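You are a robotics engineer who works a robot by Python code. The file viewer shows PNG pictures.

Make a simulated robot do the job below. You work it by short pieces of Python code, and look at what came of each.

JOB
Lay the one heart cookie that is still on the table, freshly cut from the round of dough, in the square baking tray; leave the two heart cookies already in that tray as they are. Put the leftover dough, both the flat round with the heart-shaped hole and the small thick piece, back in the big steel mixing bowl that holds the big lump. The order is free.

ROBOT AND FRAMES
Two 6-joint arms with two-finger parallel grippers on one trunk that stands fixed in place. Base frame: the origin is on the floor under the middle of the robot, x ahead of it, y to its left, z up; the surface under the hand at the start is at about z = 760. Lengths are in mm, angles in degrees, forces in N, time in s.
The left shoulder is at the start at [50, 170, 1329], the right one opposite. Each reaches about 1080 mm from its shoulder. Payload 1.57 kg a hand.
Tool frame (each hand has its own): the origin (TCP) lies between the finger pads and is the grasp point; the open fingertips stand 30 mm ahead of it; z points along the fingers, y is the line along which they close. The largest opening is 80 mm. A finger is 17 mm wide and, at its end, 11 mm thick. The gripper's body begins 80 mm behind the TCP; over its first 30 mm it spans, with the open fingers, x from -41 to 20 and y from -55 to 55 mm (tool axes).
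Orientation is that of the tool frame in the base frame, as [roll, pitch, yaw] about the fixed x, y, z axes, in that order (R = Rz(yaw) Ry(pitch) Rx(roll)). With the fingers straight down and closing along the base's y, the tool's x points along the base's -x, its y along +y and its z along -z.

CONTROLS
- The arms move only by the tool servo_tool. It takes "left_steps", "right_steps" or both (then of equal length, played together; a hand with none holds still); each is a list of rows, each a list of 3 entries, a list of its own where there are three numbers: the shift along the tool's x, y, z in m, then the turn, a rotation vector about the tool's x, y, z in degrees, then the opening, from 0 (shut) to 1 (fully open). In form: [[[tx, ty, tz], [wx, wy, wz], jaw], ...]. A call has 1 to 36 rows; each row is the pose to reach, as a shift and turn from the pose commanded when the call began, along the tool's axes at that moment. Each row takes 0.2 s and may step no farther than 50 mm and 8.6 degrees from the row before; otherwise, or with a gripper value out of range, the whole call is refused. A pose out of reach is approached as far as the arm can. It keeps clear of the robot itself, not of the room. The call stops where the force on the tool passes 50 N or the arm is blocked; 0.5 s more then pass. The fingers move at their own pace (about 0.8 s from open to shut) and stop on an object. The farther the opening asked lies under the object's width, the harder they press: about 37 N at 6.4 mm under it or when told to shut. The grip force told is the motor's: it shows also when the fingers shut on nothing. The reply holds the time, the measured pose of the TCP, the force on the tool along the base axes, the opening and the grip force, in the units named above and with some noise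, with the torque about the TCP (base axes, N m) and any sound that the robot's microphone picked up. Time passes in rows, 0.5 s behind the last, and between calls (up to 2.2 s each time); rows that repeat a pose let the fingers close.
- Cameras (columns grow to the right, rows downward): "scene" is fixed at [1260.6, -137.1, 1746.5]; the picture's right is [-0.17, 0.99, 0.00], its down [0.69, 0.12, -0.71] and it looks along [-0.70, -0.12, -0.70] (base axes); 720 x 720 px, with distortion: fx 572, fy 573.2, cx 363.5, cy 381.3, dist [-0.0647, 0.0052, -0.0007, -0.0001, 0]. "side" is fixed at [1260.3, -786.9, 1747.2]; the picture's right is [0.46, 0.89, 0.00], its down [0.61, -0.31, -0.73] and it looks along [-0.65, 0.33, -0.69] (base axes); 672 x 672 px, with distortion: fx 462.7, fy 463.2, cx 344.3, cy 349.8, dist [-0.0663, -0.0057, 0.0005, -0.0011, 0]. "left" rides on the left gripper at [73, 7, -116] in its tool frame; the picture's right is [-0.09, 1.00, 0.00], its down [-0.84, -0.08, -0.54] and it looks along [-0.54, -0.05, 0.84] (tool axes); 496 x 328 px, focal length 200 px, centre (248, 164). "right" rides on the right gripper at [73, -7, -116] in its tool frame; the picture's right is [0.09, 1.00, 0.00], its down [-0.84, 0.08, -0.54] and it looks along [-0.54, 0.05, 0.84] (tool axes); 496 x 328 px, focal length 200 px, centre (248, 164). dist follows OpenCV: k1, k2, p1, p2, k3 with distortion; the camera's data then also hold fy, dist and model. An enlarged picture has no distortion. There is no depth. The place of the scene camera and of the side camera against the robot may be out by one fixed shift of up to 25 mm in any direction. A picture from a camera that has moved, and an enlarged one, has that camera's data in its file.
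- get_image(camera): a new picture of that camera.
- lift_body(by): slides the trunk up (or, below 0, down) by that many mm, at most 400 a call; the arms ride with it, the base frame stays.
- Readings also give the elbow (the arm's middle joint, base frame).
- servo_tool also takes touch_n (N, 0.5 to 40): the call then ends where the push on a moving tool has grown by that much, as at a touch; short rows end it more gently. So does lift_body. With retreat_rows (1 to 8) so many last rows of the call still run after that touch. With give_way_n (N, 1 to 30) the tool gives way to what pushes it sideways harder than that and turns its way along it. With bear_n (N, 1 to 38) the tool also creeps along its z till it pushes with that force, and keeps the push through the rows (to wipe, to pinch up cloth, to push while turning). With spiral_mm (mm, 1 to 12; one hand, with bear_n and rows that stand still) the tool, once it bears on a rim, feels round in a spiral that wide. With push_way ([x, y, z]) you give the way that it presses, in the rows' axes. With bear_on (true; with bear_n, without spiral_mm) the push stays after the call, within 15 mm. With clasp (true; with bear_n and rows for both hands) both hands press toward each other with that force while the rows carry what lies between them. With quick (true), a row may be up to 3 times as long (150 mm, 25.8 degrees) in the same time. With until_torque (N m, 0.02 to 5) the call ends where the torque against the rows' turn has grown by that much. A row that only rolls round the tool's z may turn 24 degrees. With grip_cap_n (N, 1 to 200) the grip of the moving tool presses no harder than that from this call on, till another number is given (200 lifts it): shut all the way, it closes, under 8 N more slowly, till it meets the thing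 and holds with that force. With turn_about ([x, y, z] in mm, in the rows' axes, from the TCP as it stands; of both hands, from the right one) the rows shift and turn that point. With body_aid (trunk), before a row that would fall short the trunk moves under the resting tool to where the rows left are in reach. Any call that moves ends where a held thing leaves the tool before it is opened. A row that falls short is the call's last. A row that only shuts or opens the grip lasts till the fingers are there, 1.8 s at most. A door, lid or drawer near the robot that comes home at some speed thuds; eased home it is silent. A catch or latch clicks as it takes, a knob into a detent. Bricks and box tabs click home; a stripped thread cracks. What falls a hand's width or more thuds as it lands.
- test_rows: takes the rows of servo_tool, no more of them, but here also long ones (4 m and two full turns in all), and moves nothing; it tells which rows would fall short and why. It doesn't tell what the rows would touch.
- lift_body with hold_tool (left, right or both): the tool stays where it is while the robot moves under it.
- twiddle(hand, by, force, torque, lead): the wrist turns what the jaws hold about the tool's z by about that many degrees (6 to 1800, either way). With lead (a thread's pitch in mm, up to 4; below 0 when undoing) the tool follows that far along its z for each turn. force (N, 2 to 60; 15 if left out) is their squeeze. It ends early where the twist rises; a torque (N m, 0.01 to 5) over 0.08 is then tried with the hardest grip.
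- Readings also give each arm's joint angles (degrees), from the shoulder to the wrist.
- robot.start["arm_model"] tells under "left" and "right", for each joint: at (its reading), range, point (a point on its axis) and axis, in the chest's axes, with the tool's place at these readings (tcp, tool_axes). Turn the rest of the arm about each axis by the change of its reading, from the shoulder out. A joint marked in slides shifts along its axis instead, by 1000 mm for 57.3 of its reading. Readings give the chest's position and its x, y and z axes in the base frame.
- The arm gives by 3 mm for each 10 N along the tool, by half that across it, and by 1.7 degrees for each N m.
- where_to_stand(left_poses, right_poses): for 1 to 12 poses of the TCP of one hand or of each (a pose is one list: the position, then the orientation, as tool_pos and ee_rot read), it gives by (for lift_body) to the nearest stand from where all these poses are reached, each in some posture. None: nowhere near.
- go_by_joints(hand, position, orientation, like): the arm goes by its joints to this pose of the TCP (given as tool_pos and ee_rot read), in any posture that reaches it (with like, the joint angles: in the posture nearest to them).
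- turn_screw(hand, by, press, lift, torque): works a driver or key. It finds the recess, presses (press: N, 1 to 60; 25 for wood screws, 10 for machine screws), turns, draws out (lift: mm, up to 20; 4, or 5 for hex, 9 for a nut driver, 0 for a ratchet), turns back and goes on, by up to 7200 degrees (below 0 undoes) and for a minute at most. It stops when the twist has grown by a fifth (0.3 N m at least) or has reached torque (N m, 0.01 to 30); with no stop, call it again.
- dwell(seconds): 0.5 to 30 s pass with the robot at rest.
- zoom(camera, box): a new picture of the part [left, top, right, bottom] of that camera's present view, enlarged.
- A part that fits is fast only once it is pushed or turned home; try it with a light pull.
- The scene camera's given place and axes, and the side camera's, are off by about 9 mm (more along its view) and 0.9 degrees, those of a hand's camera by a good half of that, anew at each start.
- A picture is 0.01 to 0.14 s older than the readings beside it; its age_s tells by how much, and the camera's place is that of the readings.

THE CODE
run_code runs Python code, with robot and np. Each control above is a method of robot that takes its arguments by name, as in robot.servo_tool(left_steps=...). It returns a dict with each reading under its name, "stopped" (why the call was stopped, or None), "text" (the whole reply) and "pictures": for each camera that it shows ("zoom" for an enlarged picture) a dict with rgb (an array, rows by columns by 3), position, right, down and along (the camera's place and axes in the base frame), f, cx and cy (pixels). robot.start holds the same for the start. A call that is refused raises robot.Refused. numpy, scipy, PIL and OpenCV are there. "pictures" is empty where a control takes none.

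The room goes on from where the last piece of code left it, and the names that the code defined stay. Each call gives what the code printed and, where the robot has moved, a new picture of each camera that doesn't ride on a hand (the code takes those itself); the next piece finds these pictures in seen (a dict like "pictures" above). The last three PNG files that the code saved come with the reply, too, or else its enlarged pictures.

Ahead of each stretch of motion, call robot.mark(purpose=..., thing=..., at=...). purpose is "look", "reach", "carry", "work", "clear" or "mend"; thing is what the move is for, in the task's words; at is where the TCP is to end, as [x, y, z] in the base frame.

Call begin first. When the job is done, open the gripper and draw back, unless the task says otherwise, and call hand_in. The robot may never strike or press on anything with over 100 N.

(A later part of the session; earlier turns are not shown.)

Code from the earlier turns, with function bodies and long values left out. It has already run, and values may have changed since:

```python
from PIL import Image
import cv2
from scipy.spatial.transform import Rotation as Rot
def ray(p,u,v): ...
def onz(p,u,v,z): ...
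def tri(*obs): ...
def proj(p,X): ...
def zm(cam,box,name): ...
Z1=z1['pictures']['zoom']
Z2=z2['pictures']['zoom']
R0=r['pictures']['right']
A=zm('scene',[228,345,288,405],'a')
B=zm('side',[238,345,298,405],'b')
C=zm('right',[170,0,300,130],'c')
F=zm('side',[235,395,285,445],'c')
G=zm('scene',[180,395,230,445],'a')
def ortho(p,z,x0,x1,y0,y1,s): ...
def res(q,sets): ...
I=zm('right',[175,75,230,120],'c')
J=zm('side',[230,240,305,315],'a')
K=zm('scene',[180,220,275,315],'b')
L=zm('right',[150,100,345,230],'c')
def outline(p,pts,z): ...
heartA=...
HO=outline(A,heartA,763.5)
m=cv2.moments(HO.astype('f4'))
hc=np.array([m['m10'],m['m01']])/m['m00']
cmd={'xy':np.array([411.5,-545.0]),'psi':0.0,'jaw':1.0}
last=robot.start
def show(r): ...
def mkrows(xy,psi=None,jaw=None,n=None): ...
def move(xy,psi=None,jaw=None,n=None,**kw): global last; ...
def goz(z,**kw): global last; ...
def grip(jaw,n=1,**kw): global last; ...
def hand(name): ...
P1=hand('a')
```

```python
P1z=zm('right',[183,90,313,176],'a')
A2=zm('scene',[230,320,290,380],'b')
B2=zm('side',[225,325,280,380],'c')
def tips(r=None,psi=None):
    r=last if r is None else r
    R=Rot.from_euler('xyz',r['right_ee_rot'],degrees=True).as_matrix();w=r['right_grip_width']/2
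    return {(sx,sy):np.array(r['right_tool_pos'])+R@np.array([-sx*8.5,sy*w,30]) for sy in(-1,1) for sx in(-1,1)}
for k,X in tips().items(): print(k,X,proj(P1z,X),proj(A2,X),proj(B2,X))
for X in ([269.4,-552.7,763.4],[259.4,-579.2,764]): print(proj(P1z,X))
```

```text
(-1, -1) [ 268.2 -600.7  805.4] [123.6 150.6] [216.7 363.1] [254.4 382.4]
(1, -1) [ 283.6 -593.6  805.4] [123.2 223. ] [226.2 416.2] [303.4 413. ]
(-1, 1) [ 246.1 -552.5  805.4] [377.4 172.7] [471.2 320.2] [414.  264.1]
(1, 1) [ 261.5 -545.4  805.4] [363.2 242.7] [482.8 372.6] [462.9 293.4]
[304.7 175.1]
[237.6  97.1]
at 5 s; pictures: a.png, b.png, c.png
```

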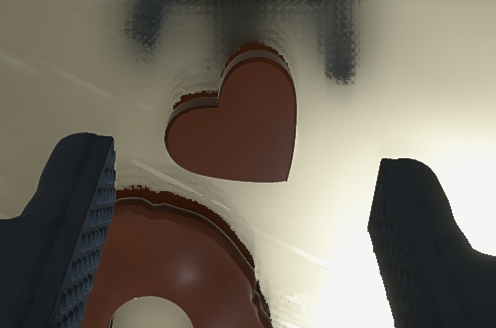

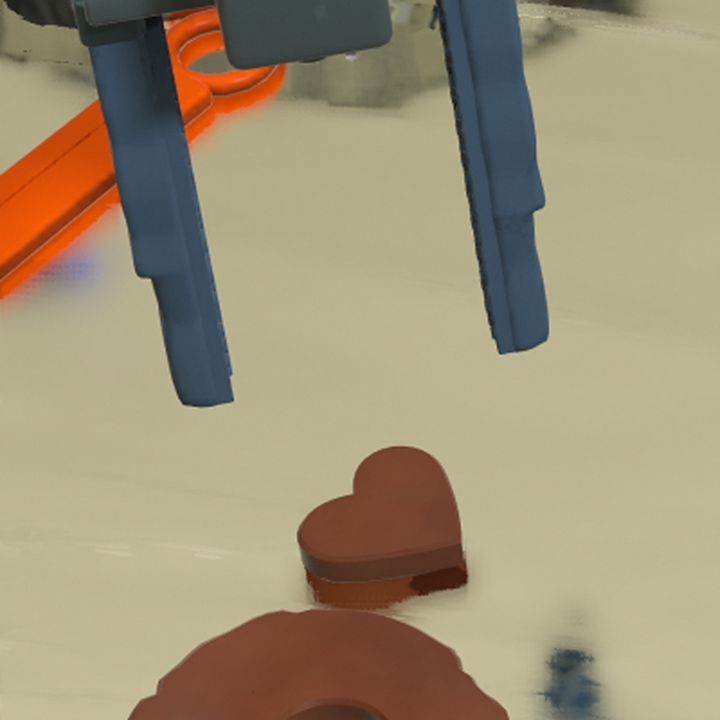

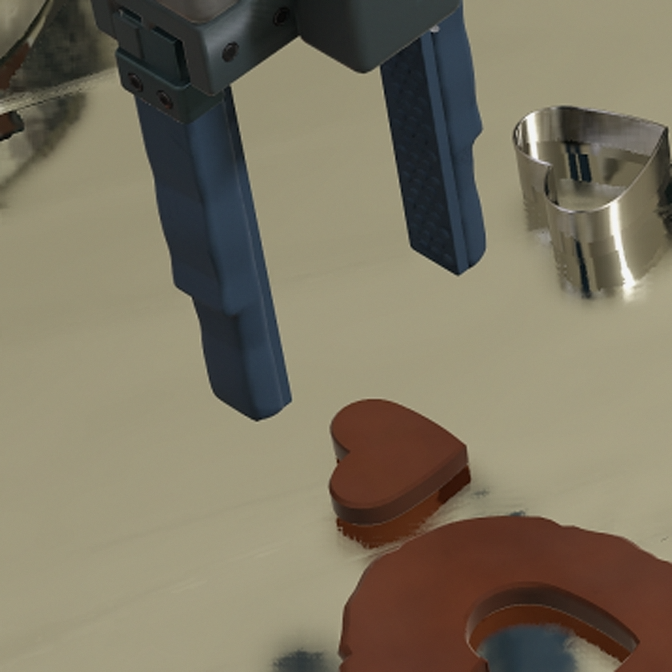

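```python
f1=tri((A2,233,401),(B2,292,403));f2=tri((A2,499,353),(B2,459,275));print(f1,f2)
T=tips();print((f1[0]+f2[0])/2-(T[(1,-1)]+T[(1,1)])/2,np.linalg.norm(f1[0]-f2[0]))
print('hand cam tips',[onz(P1z,u,v,805.4) for u,v in((113,137),(115,205),(382,159),(368,228))])
print('heart',onz(P1z,287,181,763),onz(P1z,218,106,763))
print(tri((P1z,287,181),(A,485,243),(B,283,185)))
print('hole tip, hand cam only',tri((P1,467/2,390/2),(C,289,109)))
```

```text
(array([ 276.9, -594.6,  803.4]), [0.1, 0.1]) (array([ 254.5, -544. ,  805. ]), [0.0, 0.0])
[-6.9  0.3 -1.2] 55.334433702600585
hand cam tips [array([ 266.5, -603.8,  805.4]), array([ 280.5, -597. ,  805.4]), array([ 243.1, -553.5,  805.4]), array([ 258. , -546.6,  805.4])]
heart [ 273.5 -555.8  763. ] [ 264.3 -582.2  763. ]
(array([ 271.8, -553.9,  765.2]), [2.7, 2.0, 0.7])
hole tip, hand cam only (array([ 350.5, -543.9,  770.1]), [0.1, 0.1])
at 5 s; pictures: none, as the robot has not moved
```

```python
print('tip top',tri((A2,462,543),(B2,467,447)),'tip bottom',tri((A2,465,563),(B2,469,465)))
robot.mark(purpose='reach',thing='heart cookie on the table',at=[272.4,-572.8,789])
move(cmd['xy']+[7.5,0.3],n=2)
goz(792,touch_n=3)
P2z=zm('right',[183,100,313,186],'a')
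A3=zm('scene',[235,335,285,385],'b')
B3=zm('side',[232,337,280,385],'c')
```

```text
tip top (array([ 269.3, -552.7,  762.8]), [0.1, 0.1]) tip bottom (array([ 269. , -552.9,  756.5]), [0.3, 0.3])
{'stopped': None, 'time_s': 6.6, 'right_tool_pos': [272.7, -571.7, 836.5], 'right_ee_rot': [180.0, 0.1, -155.4], 'right_wrist_force': [-0.5, -1.3, -0.2], 'right_wrist_torque': [-0.02, 0.02, 0.03], 'right_grip_width': 53.0, 'right_grip_force': 0.0, 'chest position': [0.5, -0.5, 1056.4]}
{'stopped': None, 'time_s': 9.8, 'right_tool_pos': [272.1, -571.5, 791.6], 'right_ee_rot': [180.0, 0.1, -155.4], 'right_wrist_force': [0.0, -0.4, 0.0], 'right_wrist_torque': [-0.04, 0.0, -0.01], 'right_grip_width': 53.0, 'right_grip_force': 0.0, 'chest position': [0.7, -0.2, 1013.1]}
at 10 s; pictures: scene, side, a.png, b.png, c.png
```

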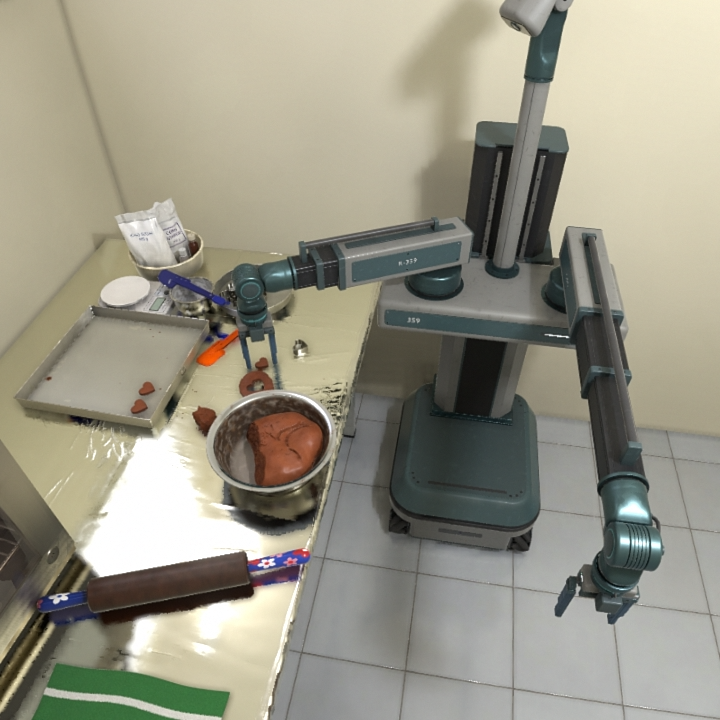

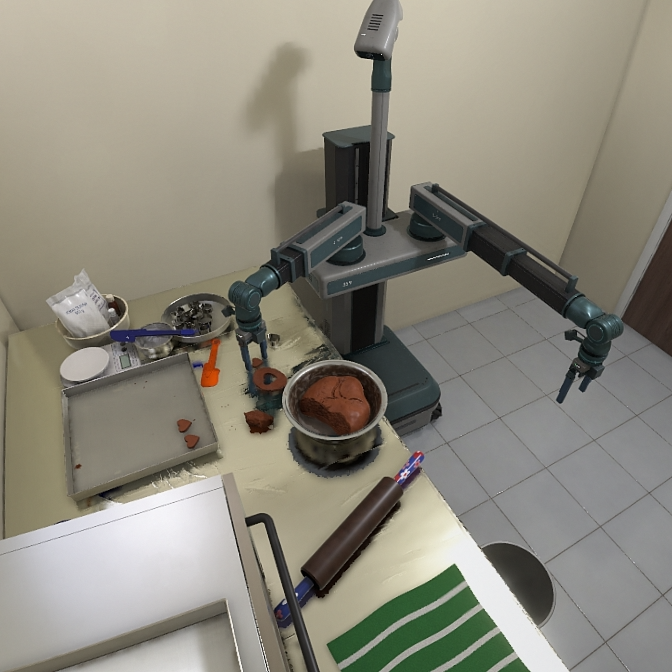

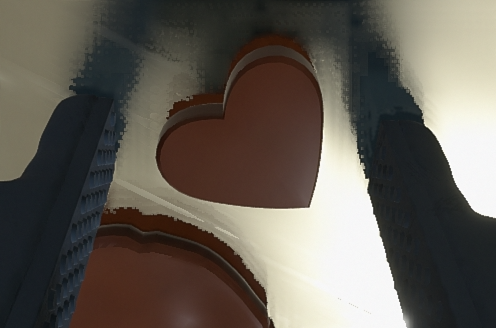

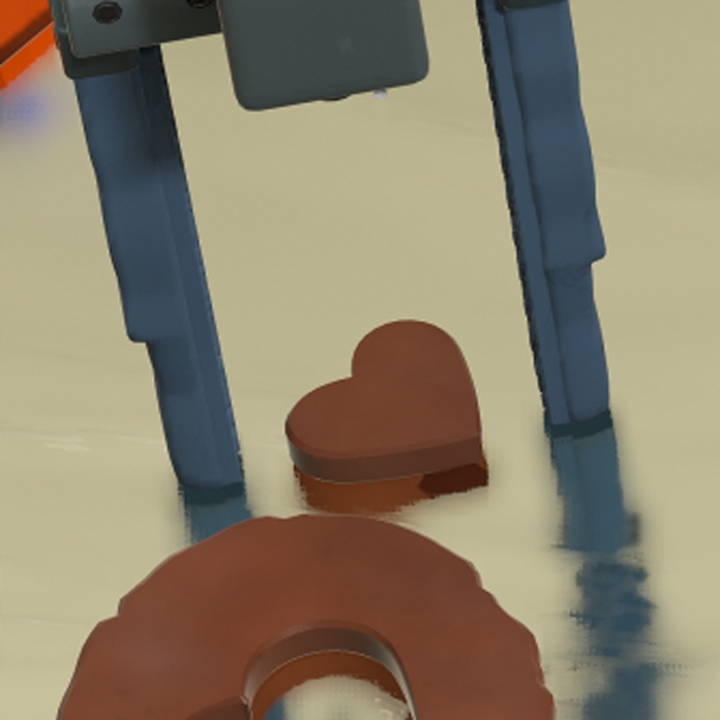

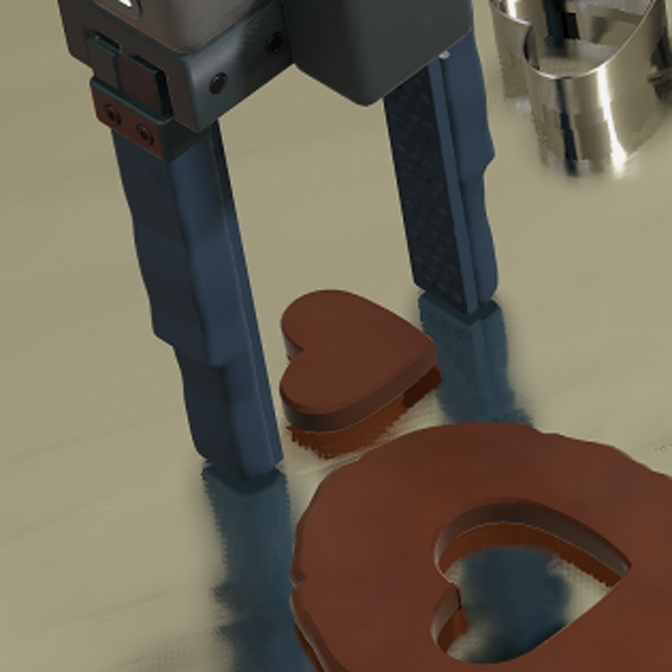

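```python
f1=tri((A3,243,483),(B3,283,460));f2=tri((A3,551,425),(B3,468,314));print(f1,f2)
A4=zm('scene',[243,355,283,377],'b')
```

```text
(array([ 282.8, -593.1,  757.5]), [0.0, 0.0]) (array([ 261.3, -542.6,  760.1]), [0.1, 0.1])
at 10 s; pictures: b.png
```

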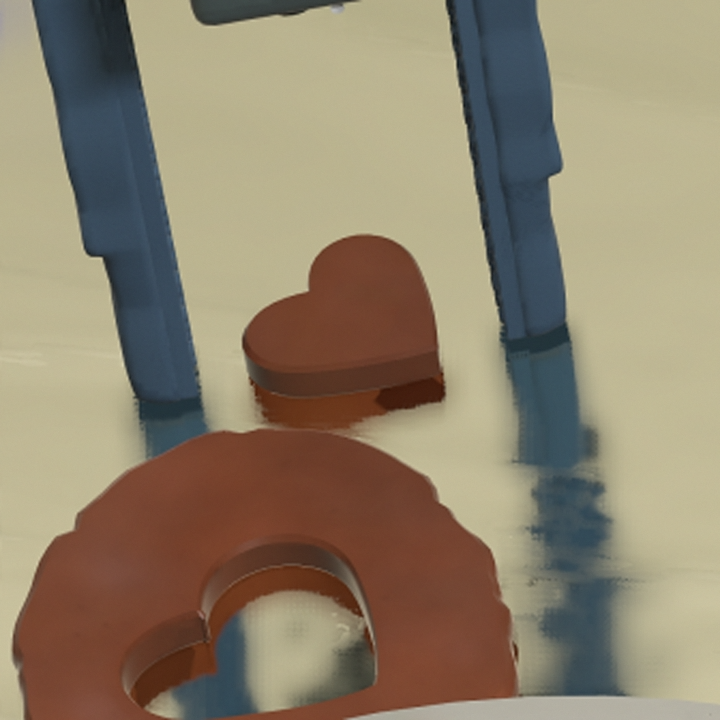

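```python
grip(0.0,n=1,grip_cap_n=5)
print(last['text'])
P3z=zm('right',[183,100,313,186],'a')
zg=last['right_tool_pos'][2];cg=last['chest position'][2]
if 28<last['right_grip_width']<38 and last['right_grip_force']>2:
    robot.mark(purpose='carry',thing='heart cookie to the square baking tray',at=[338,-828,793])
    goz(850)
    P4z=zm('right',[183,100,313,186],'b')
```

```text
{'stopped': None, 'time_s': 13.7, 'right_tool_pos': [272.0, -571.8, 791.7], 'right_ee_rot': [-179.8, -0.2, -154.8], 'right_wrist_force': [0.5, 0.1, 0.6], 'right_wrist_torque': [-0.02, -0.01, 0.0], 'right_grip_width': 1.0, 'right_grip_force': 9.3, 'chest position': [0.6, -0.2, 1013.2]}
time_s: 13.7
left_tool_pos: [793.2, 170.2, 790.9]
left_ee_rot: [179.9, -0.1, 179.9]
left_wrist_force: [-0.1, 0.0, 0.3]
left_mean force: [-0.03, 0.05, 0.09]
left_wrist_torque: [0.02, 0.0, 0.0]
left_grip_width: 80.1
left_grip_force: 0.0
left_joint angles: [0.0, 0.0, 8.2, 11.4, 0.0, -90.1, 0.0]
left_elbow: [687.9, 173.3, 1010.8]
right_tool_pos: [272.0, -571.8, 791.7]
right_ee_rot: [-179.8, -0.2, -154.8]
right_wrist_force: [0.5, 0.1, 0.6]
right_mean force: [-0.03, -0.04, 0.15]
right_wrist_torque: [-0.02, -0.01, 0.0]
right_grip_width: 1.0
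right_grip_force: 9.3
right_joint angles: [61.1, 0.0, 1.6, 1.6, -0.2, -89.7, -86.2]
right_elbow: [222.8, -481.6, 1014.6]
right joints allow a turn about the tool's z of: [250.0, -80.0]
trunk travel left (down, up): [-518.0, 452.0]
chest position: [0.6, -0.2, 1013.2]
chest axes: [[1.0, 0.0, -0.001], [0.0, 1.0, 0.0006], [0.001, -0.0006, 1.0]]
at 14 s; pictures: scene, side, a.png
```

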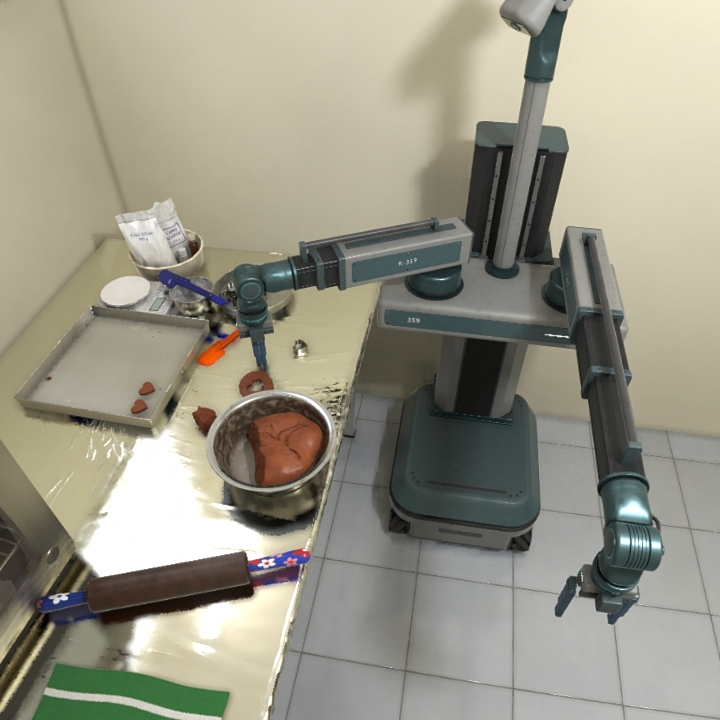

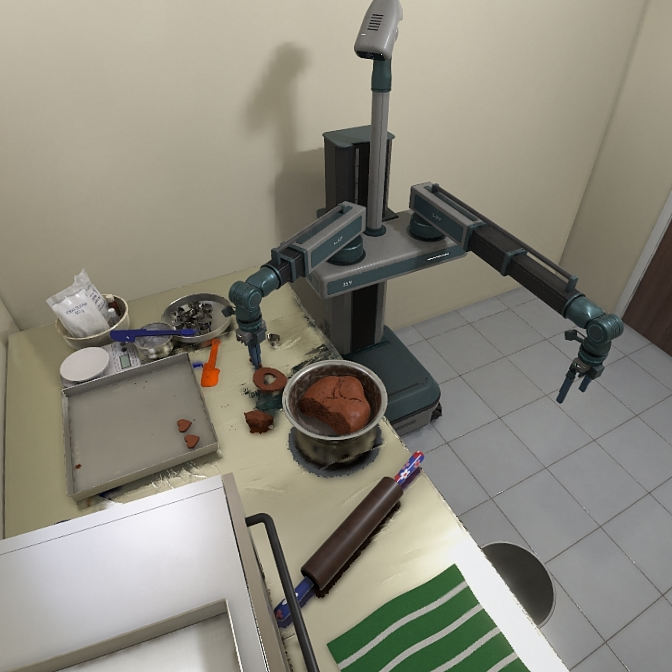

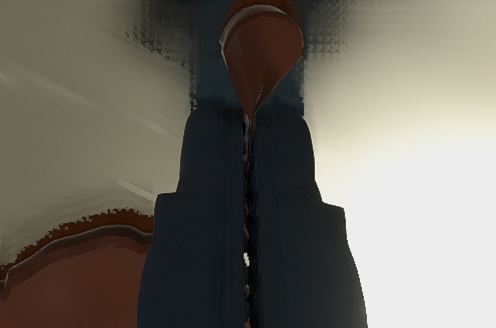

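```python
A4=zm('scene',[243,345,283,385],'a')
B4=zm('side',[237,343,277,383],'b')
P4z=zm('right',[183,80,313,166],'c')
```

```text
at 14 s; pictures: a.png, b.png, c.png
```

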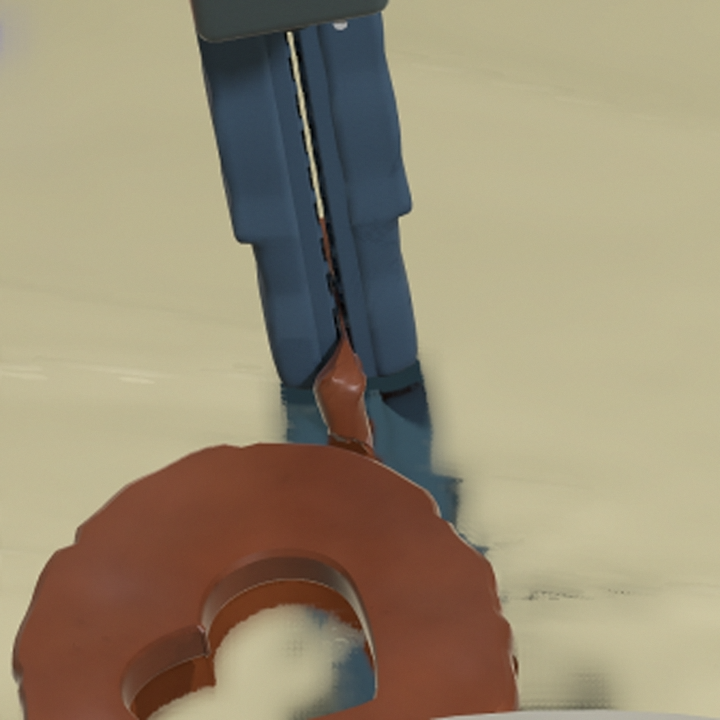

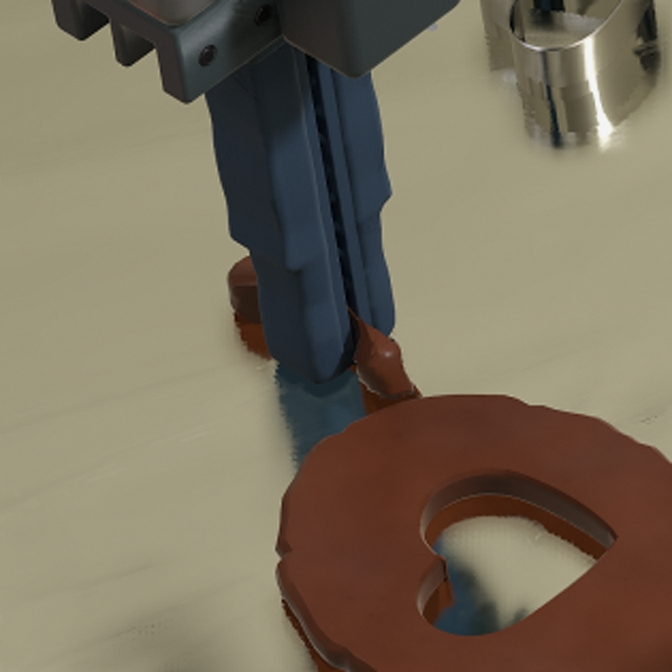

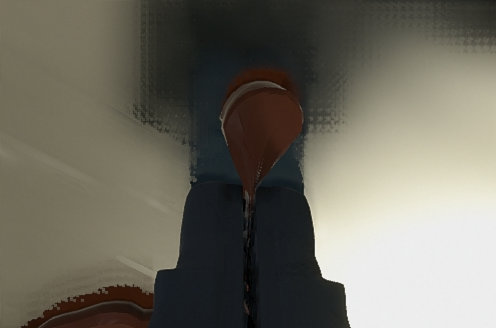

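```python
robot.mark(purpose='mend',thing='heart cookie, squeezed too far',at=[272,-572,791.7])
grip(30/80,n=1)
A5=zm('scene',[243,345,283,385],'a')
B5=zm('side',[237,343,277,383],'b')
P5z=zm('right',[183,85,313,171],'c')
```

```text
{'stopped': None, 'time_s': 14.5, 'right_tool_pos': [271.7, -571.4, 791.7], 'right_ee_rot': [-179.8, -0.3, -154.8], 'right_wrist_force': [0.0, 0.8, -0.1], 'right_wrist_torque': [-0.03, -0.01, -0.01], 'right_grip_width': 30.1, 'right_grip_force': 0.0, 'chest position': [0.7, -0.2, 1013.2]}
at 15 s; pictures: scene, side, a.png, b.png, c.png
```

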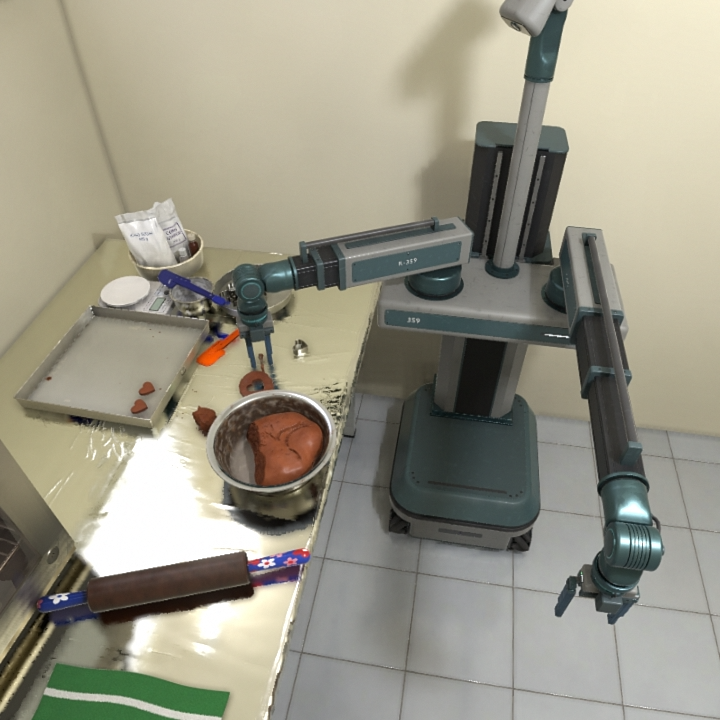

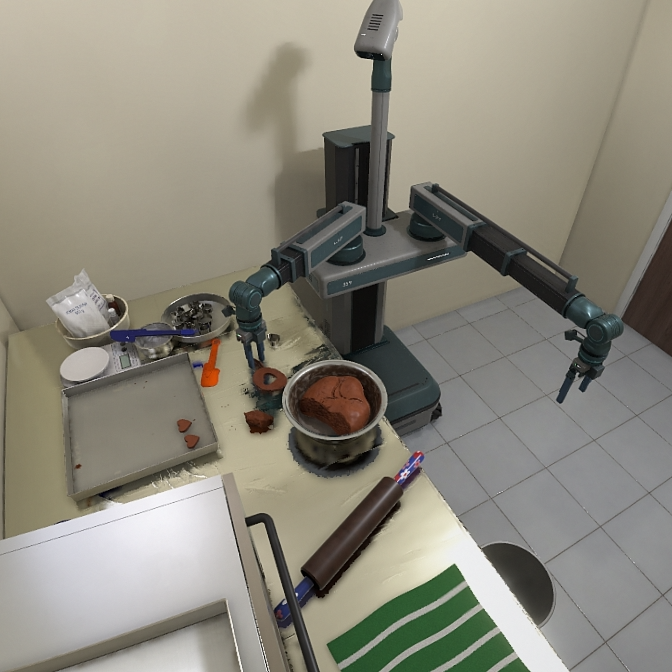

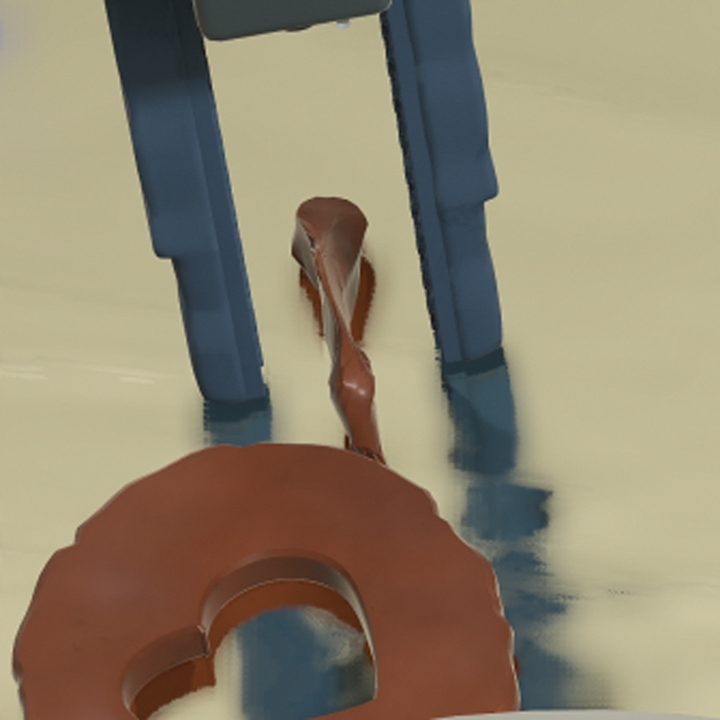

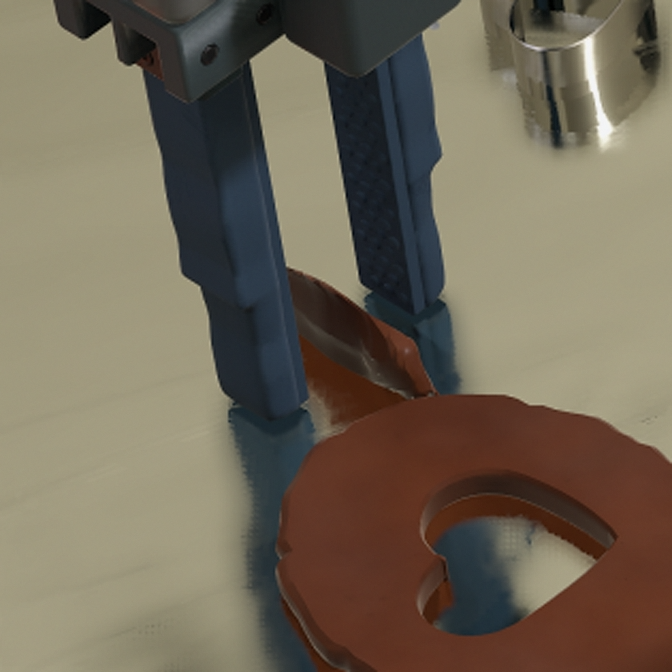

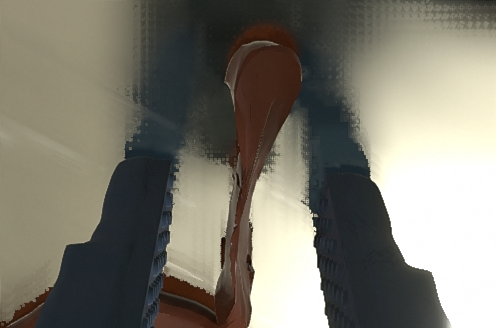

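```python
P6z=zm('right',[178,88,318,182],'c')
Image.fromarray(P6z['rgb']).resize((992,656),Image.LANCZOS).save('c.png')
A6=zm('scene',[250,352,272,374],'a')
B6=zm('side',[247,352,269,374],'b')
print(tri((A5,350,385),(B5,408,351)),tri((A5,380,455),(B5,432,392)))
print(onz(A5,330,198,765),onz(P5z,265,45,768))
print(robot.get_image(camera='right')['text'])
```

```text
(array([ 288.7, -561.6,  773.9]), [0.5, 0.5]) (array([ 289. , -557.9,  758.8]), [0.2, 0.2])
[ 232.3 -583.8  765. ] [ 237.8 -586.2  768. ]
taken
at 15 s; pictures: c.png, a.png, b.png
```

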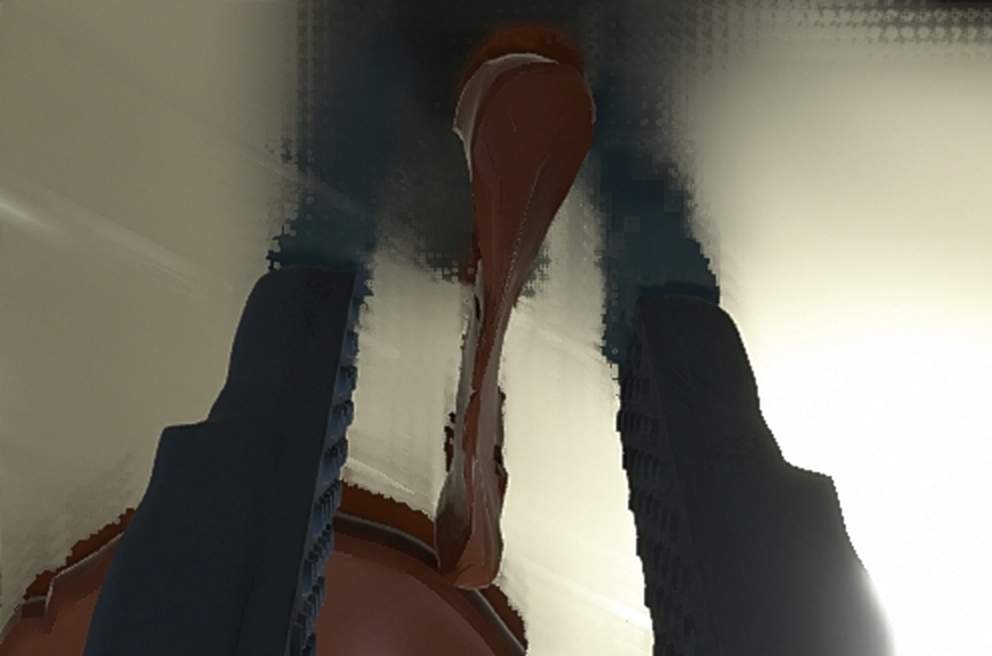

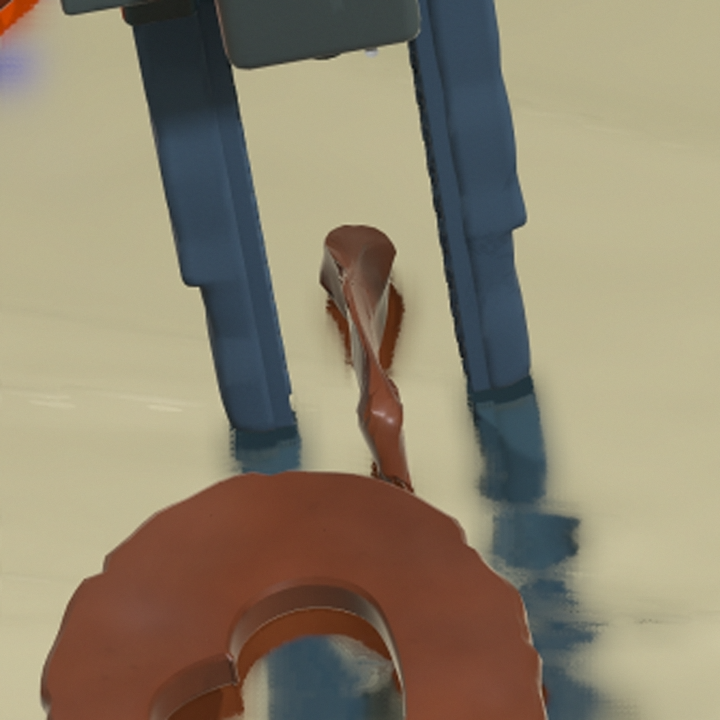

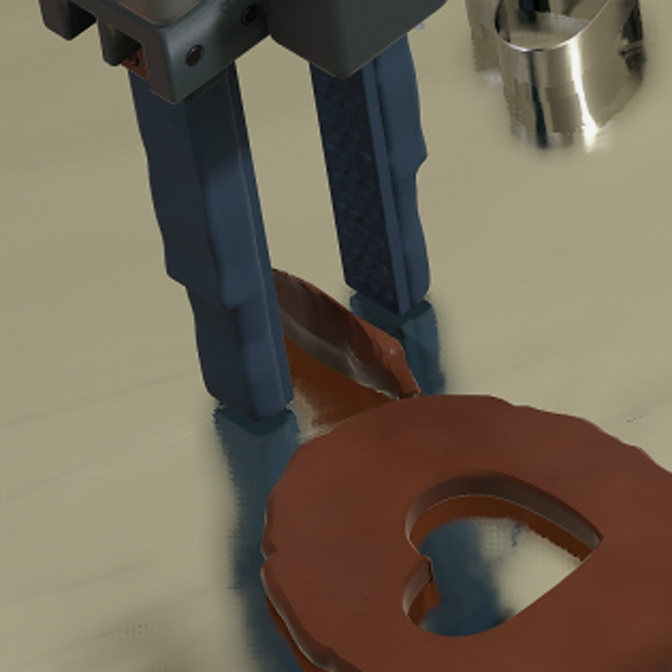

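```python
OFF=np.array([7.0,-0.5,3.5])   # fixed cameras -> robot readings
def to(xy,psi=None,jaw=None,n=None,**kw):
    return move(np.array(xy,float)+[1.0,-0.3],psi,jaw,n,**kw)
robot.mark(purpose='reach',thing='flat round of dough with the heart-shaped hole',at=[339,-534.5,791.5])
goz(818)
to([339,-534.5],25,38/80)
P7z=zm('right',[168,80,328,186],'a')
B7=zm('side',[238,345,298,405],'b')
```

```text
{'stopped': None, 'time_s': 15.3, 'right_tool_pos': [271.4, -571.5, 818.3], 'right_ee_rot': [-179.8, -0.3, -154.8], 'right_wrist_force': [0.2, 0.0, -0.2], 'right_wrist_torque': [0.02, 0.01, -0.02], 'right_grip_width': 30.1, 'right_grip_force': 0.1, 'chest position': [0.7, -0.6, 1039.7]}
{'stopped': None, 'time_s': 16.4, 'right_tool_pos': [337.7, -533.4, 816.5], 'right_ee_rot': [-179.8, -0.1, -154.8], 'right_wrist_force': [0.3, 0.3, -0.4], 'right_wrist_torque': [0.02, 0.02, 0.0], 'right_grip_width': 37.9, 'right_grip_force': 0.1, 'chest position': [0.0, -0.3, 1037.5]}
at 16 s; pictures: scene, side, a.png, b.png
```

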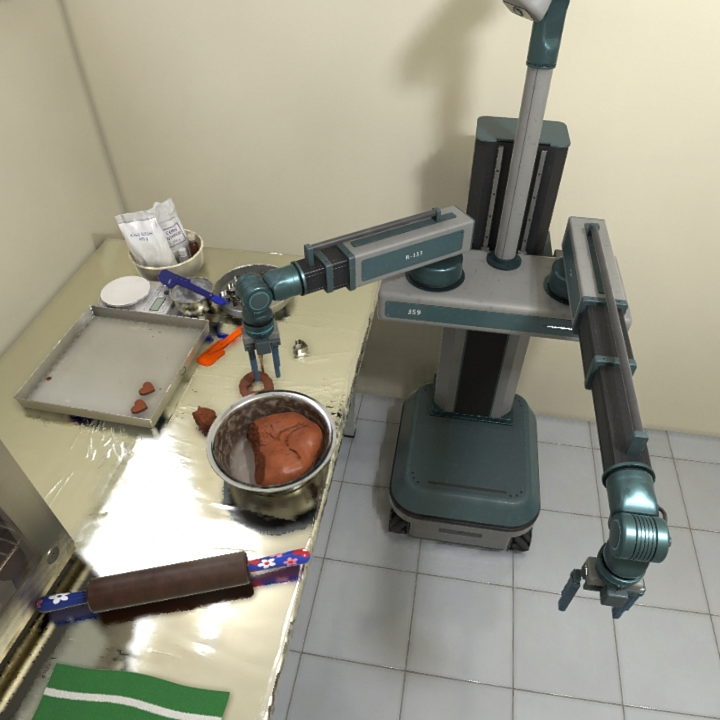

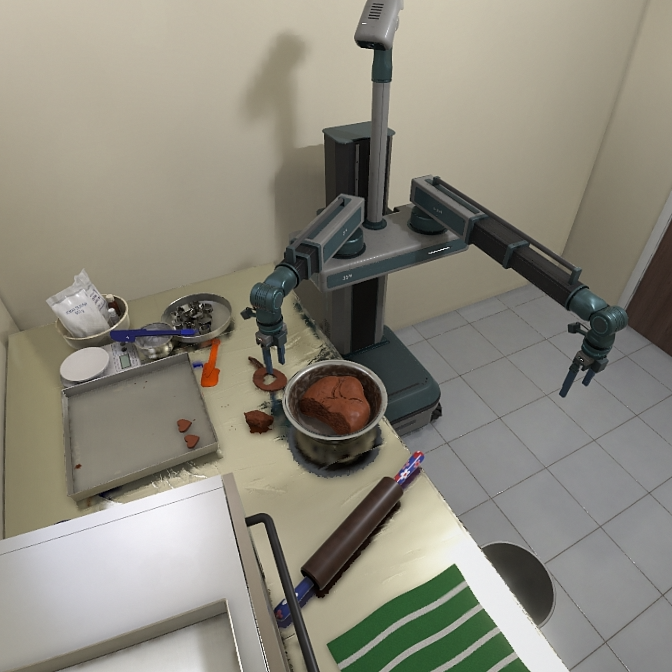

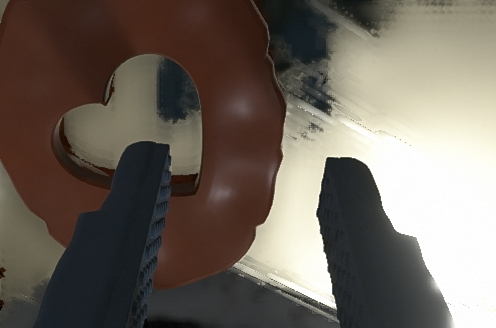

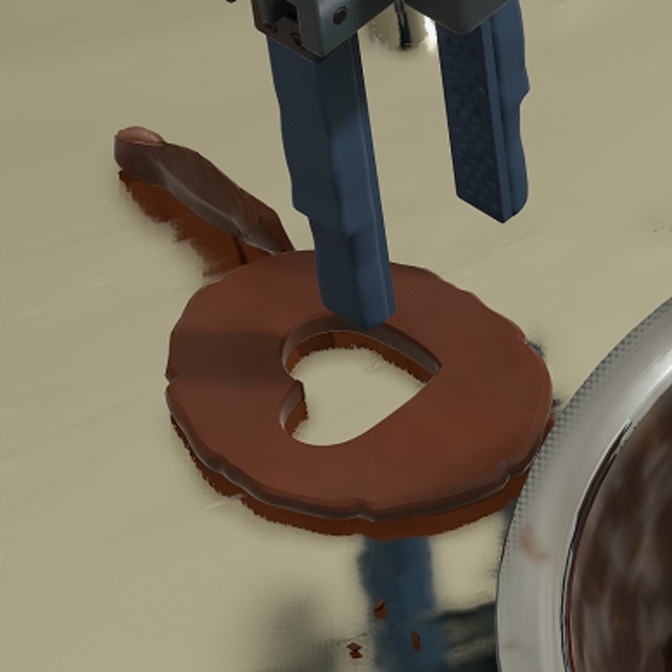

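```python
def Rt(r=None):
    r=last if r is None else r
    return Rot.from_euler('xyz',r['right_ee_rot'],degrees=True).as_matrix()
def fixcam(p):
    q=dict(p);q['position']=np.array(p['position'])-Rt()@np.array([3.4,-0.7,0]);return q
def foot(p,z,name,sc=2,w=None,handcam=True):
    q=fixcam(p) if handcam else dict(p,position=np.array(p['position'])+OFF)
    im=cv2.resize(np.ascontiguousarray(p['rgb']),None,fx=sc,fy=sc,interpolation=cv2.INTER_CUBIC)
    R=Rt();w=(last['right_grip_width'] if w is None else w)/2;c=np.array(last['right_tool_pos'])
    for s in(-1,1):
        pts=[]
        for a,b in((-8.5,w),(8.5,w),(8.5,w+11),(-8.5,w+11)):
            X=c+R@np.array([a,s*b,0]);X[2]=z;pts.append(proj(q,X)*sc)
        cv2.polylines(im,[np.array(pts).astype(np.int32)],True,(0,255,0),1)
    Image.fromarray(im).save(name+'.png')
foot(P7z,766.5,'a')
q=fixcam(P7z)
for u,v in((202,130),(283,138)):
    X=onz(q,u,v,766.5);print(X,Rt().T@(X-last['right_tool_pos']))
```

```text
[ 338.2 -548.   766.5] [  5.7 -13.2  50.1]
[ 328.6 -527.1  766.5] [ 5.5  9.8 50. ]
at 16 s; pictures: a.png
```

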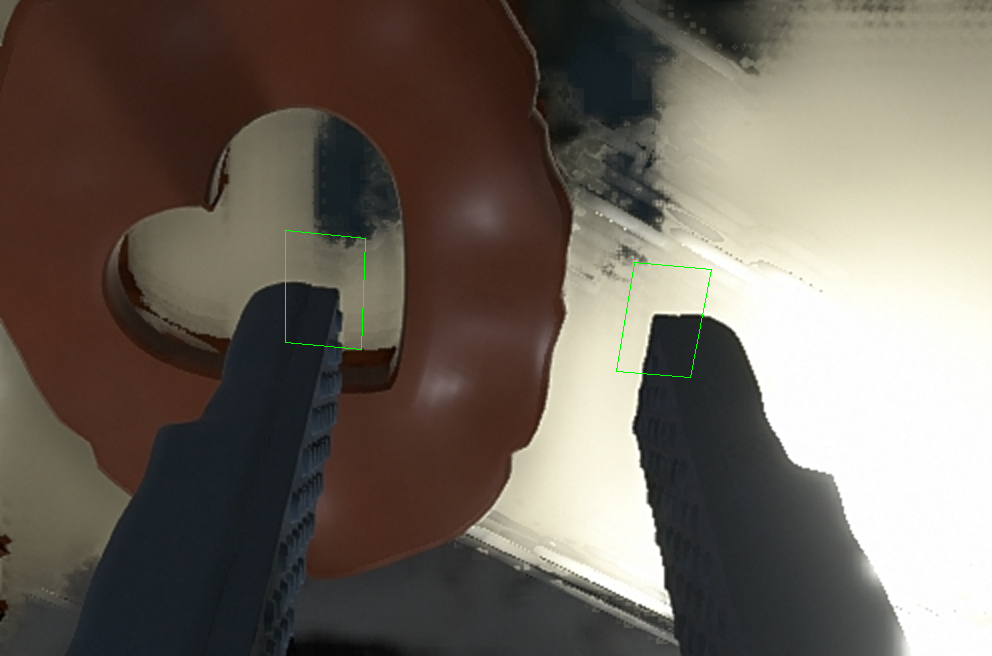

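```python
goz(791.3,touch_n=3)
grip(17/80,n=1)
print(last.get('right_mean force'))
P8z=zm('right',[168,80,328,186],'a')
B8=zm('side',[238,345,298,405],'b')
```

```text
{'stopped': None, 'time_s': 18.5, 'right_tool_pos': [337.9, -534.8, 791.2], 'right_ee_rot': [-179.8, 0.0, -154.8], 'right_wrist_force': [-0.7, 0.0, -0.5], 'right_wrist_torque': [0.0, 0.02, 0.0], 'right_grip_width': 37.9, 'right_grip_force': 0.0, 'chest position': [1.1, -1.2, 1013.9]}
{'stopped': None, 'time_s': 20.4, 'right_tool_pos': [338.4, -534.8, 793.3], 'right_ee_rot': [179.8, -0.2, -154.8], 'right_wrist_force': [-0.6, -0.1, 0.4], 'right_wrist_torque': [0.02, 0.0, 0.03], 'right_grip_width': 16.0, 'right_grip_force': 0.3, 'chest position': [1.1, -1.1, 1014.4]}
[-0.1, 0.02, 0.16]
at 20 s; pictures: scene, side, a.png, b.png
```

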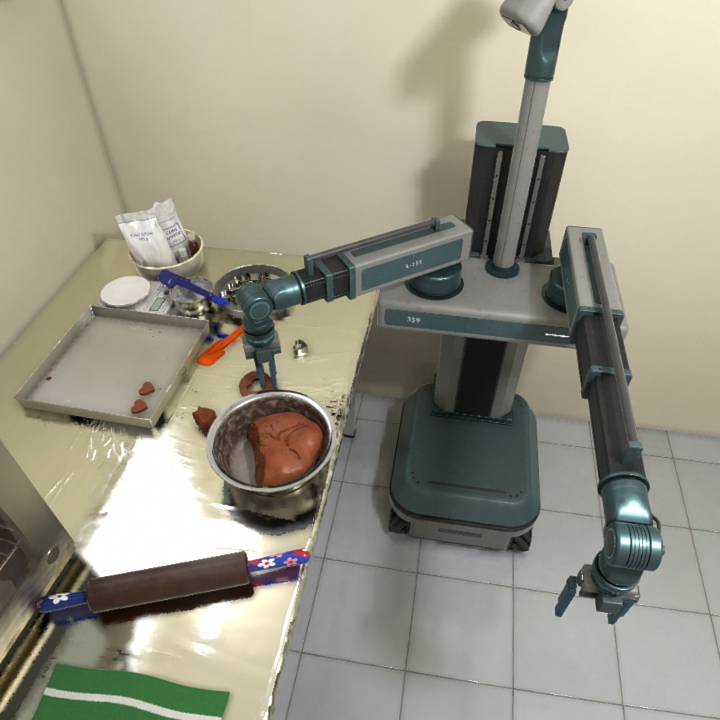

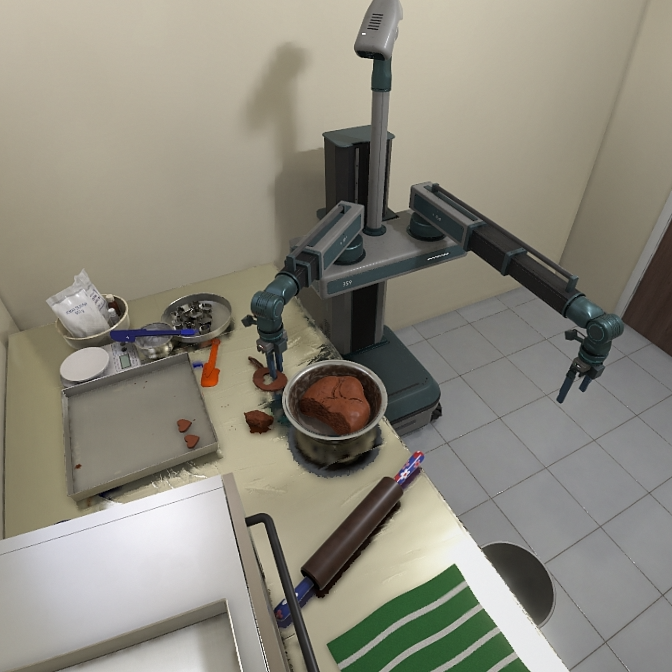

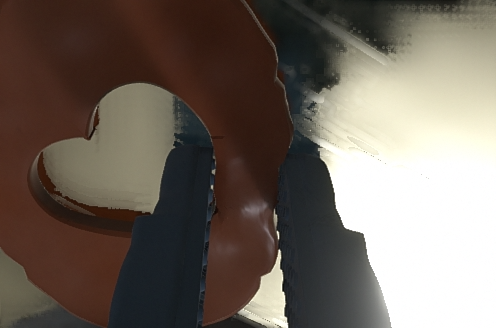

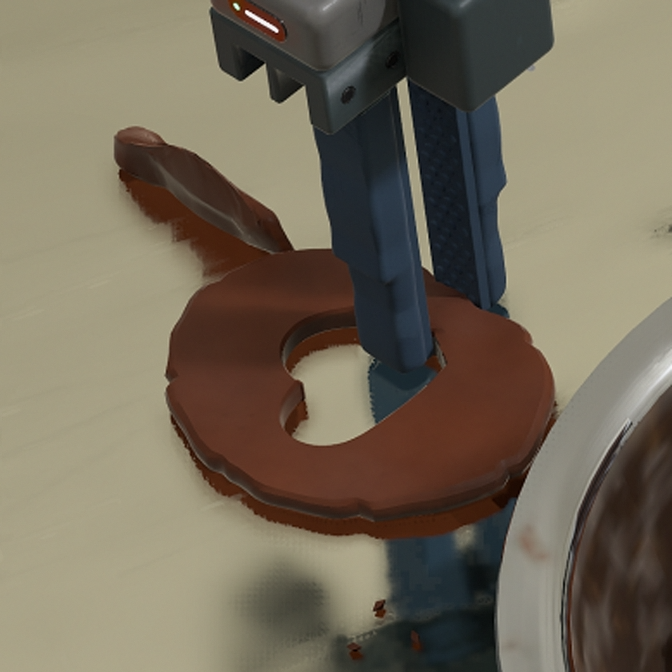

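```python
robot.mark(purpose='carry',thing='flat round of dough to the big steel mixing bowl',at=[540,-420,858])
goz(812)
print(last['text'])
P9z=zm('right',[168,80,328,186],'a')
B9=zm('side',[238,345,298,405],'b')
```

```text
{'stopped': None, 'time_s': 21.2, 'right_tool_pos': [336.9, -534.3, 811.4], 'right_ee_rot': [179.8, -0.2, -154.8], 'right_wrist_force': [-0.7, 0.0, 0.3], 'right_wrist_torque': [0.02, 0.05, 0.0], 'right_grip_width': 15.9, 'right_grip_force': 0.3, 'chest position': [0.8, -0.6, 1032.2]}
time_s: 21.2
left_tool_pos: [793.3, 170.0, 812.2]
left_ee_rot: [179.9, -0.1, 179.9]
left_wrist_force: [0.8, 0.5, 0.5]
left_wrist_torque: [-0.04, -0.04, -0.01]
left_grip_width: 80.1
left_grip_force: 0.1
left_joint angles: [0.0, 0.0, 8.2, 11.4, 0.0, -90.1, 0.0]
left_elbow: [691.7, 168.5, 1033.8]
right_tool_pos: [336.9, -534.3, 811.4]
right_ee_rot: [179.8, -0.2, -154.8]
right_wrist_force: [-0.7, 0.0, 0.3]
right_wrist_torque: [0.02, 0.05, 0.0]
right_grip_width: 15.9
right_grip_force: 0.3
right_joint angles: [51.7, 0.0, 1.8, 1.8, -0.1, -90.1, -76.9]
right_elbow: [276.0, -455.5, 1035.3]
trunk travel left (down, up): [-538.0, 432.0]
chest position: [0.8, -0.6, 1032.2]
chest axes: [[1.0, 0.0, -0.0011], [0.0, 1.0, 0.0005], [0.0011, -0.0005, 1.0]]
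at 21 s; pictures: scene, side, a.png, b.png
```

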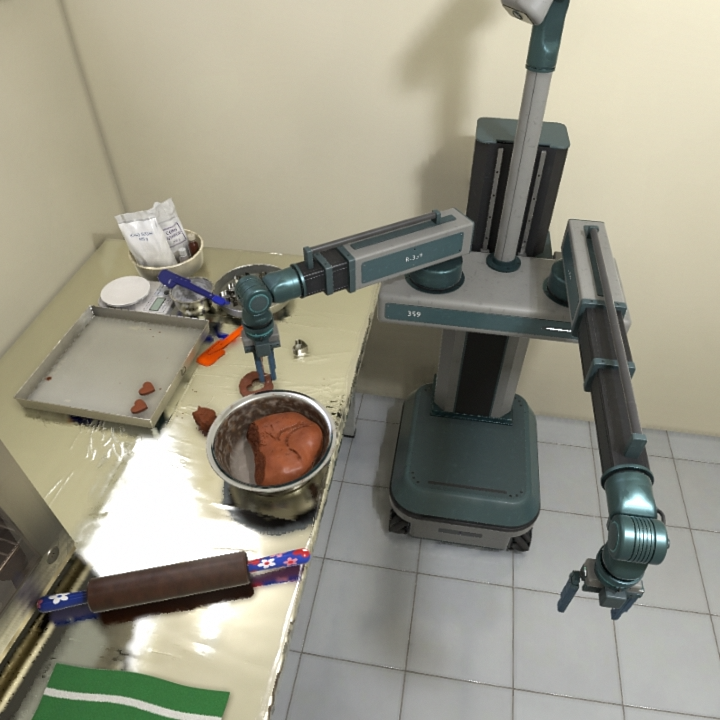

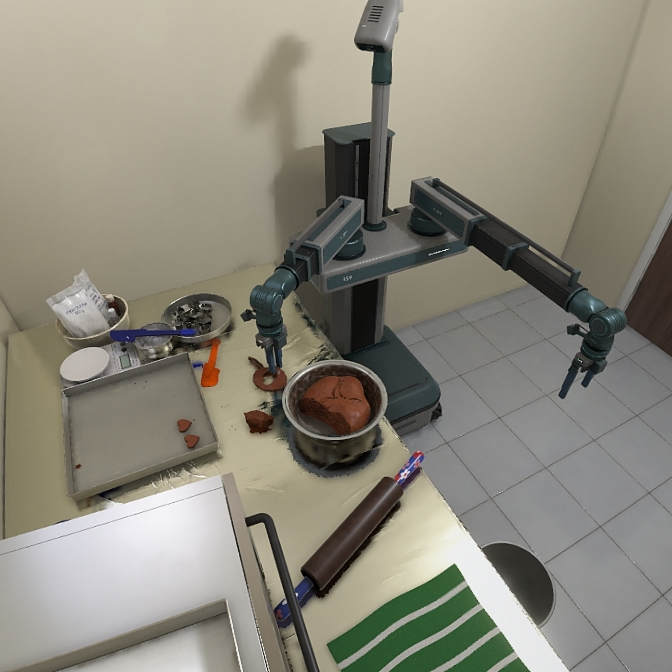

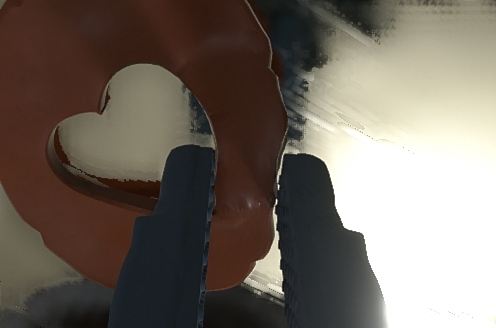

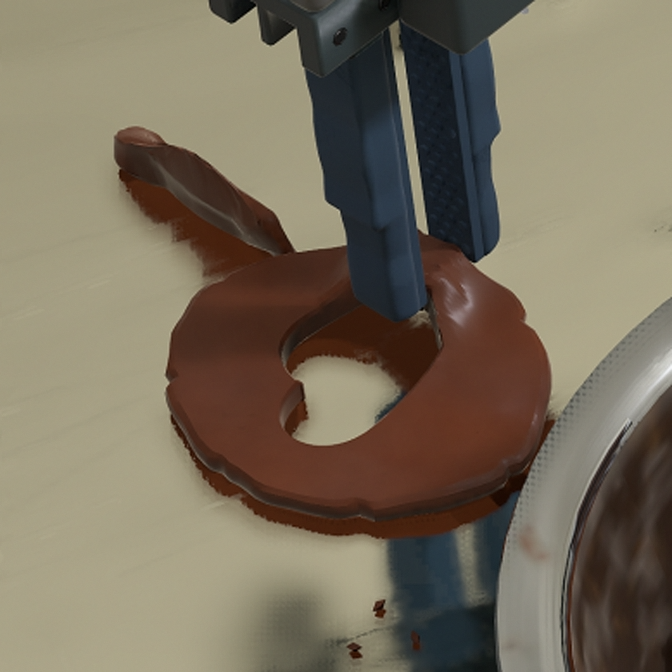

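```python
goz(865)
P9z=zm('right',[168,80,328,186],'a')
B9=zm('side',[228,325,308,405],'b')
A9=zm('scene',[220,325,300,405],'c')
```

```text
{'stopped': None, 'time_s': 22.6, 'right_tool_pos': [338.0, -534.5, 864.8], 'right_ee_rot': [179.8, -0.2, -154.8], 'right_wrist_force': [0.3, 0.4, -0.4], 'right_wrist_torque': [0.01, 0.03, -0.02], 'right_grip_width': 15.9, 'right_grip_force': 0.0, 'chest position': [1.0, -0.8, 1085.4]}
at 23 s; pictures: scene, side, a.png, b.png, c.png
```

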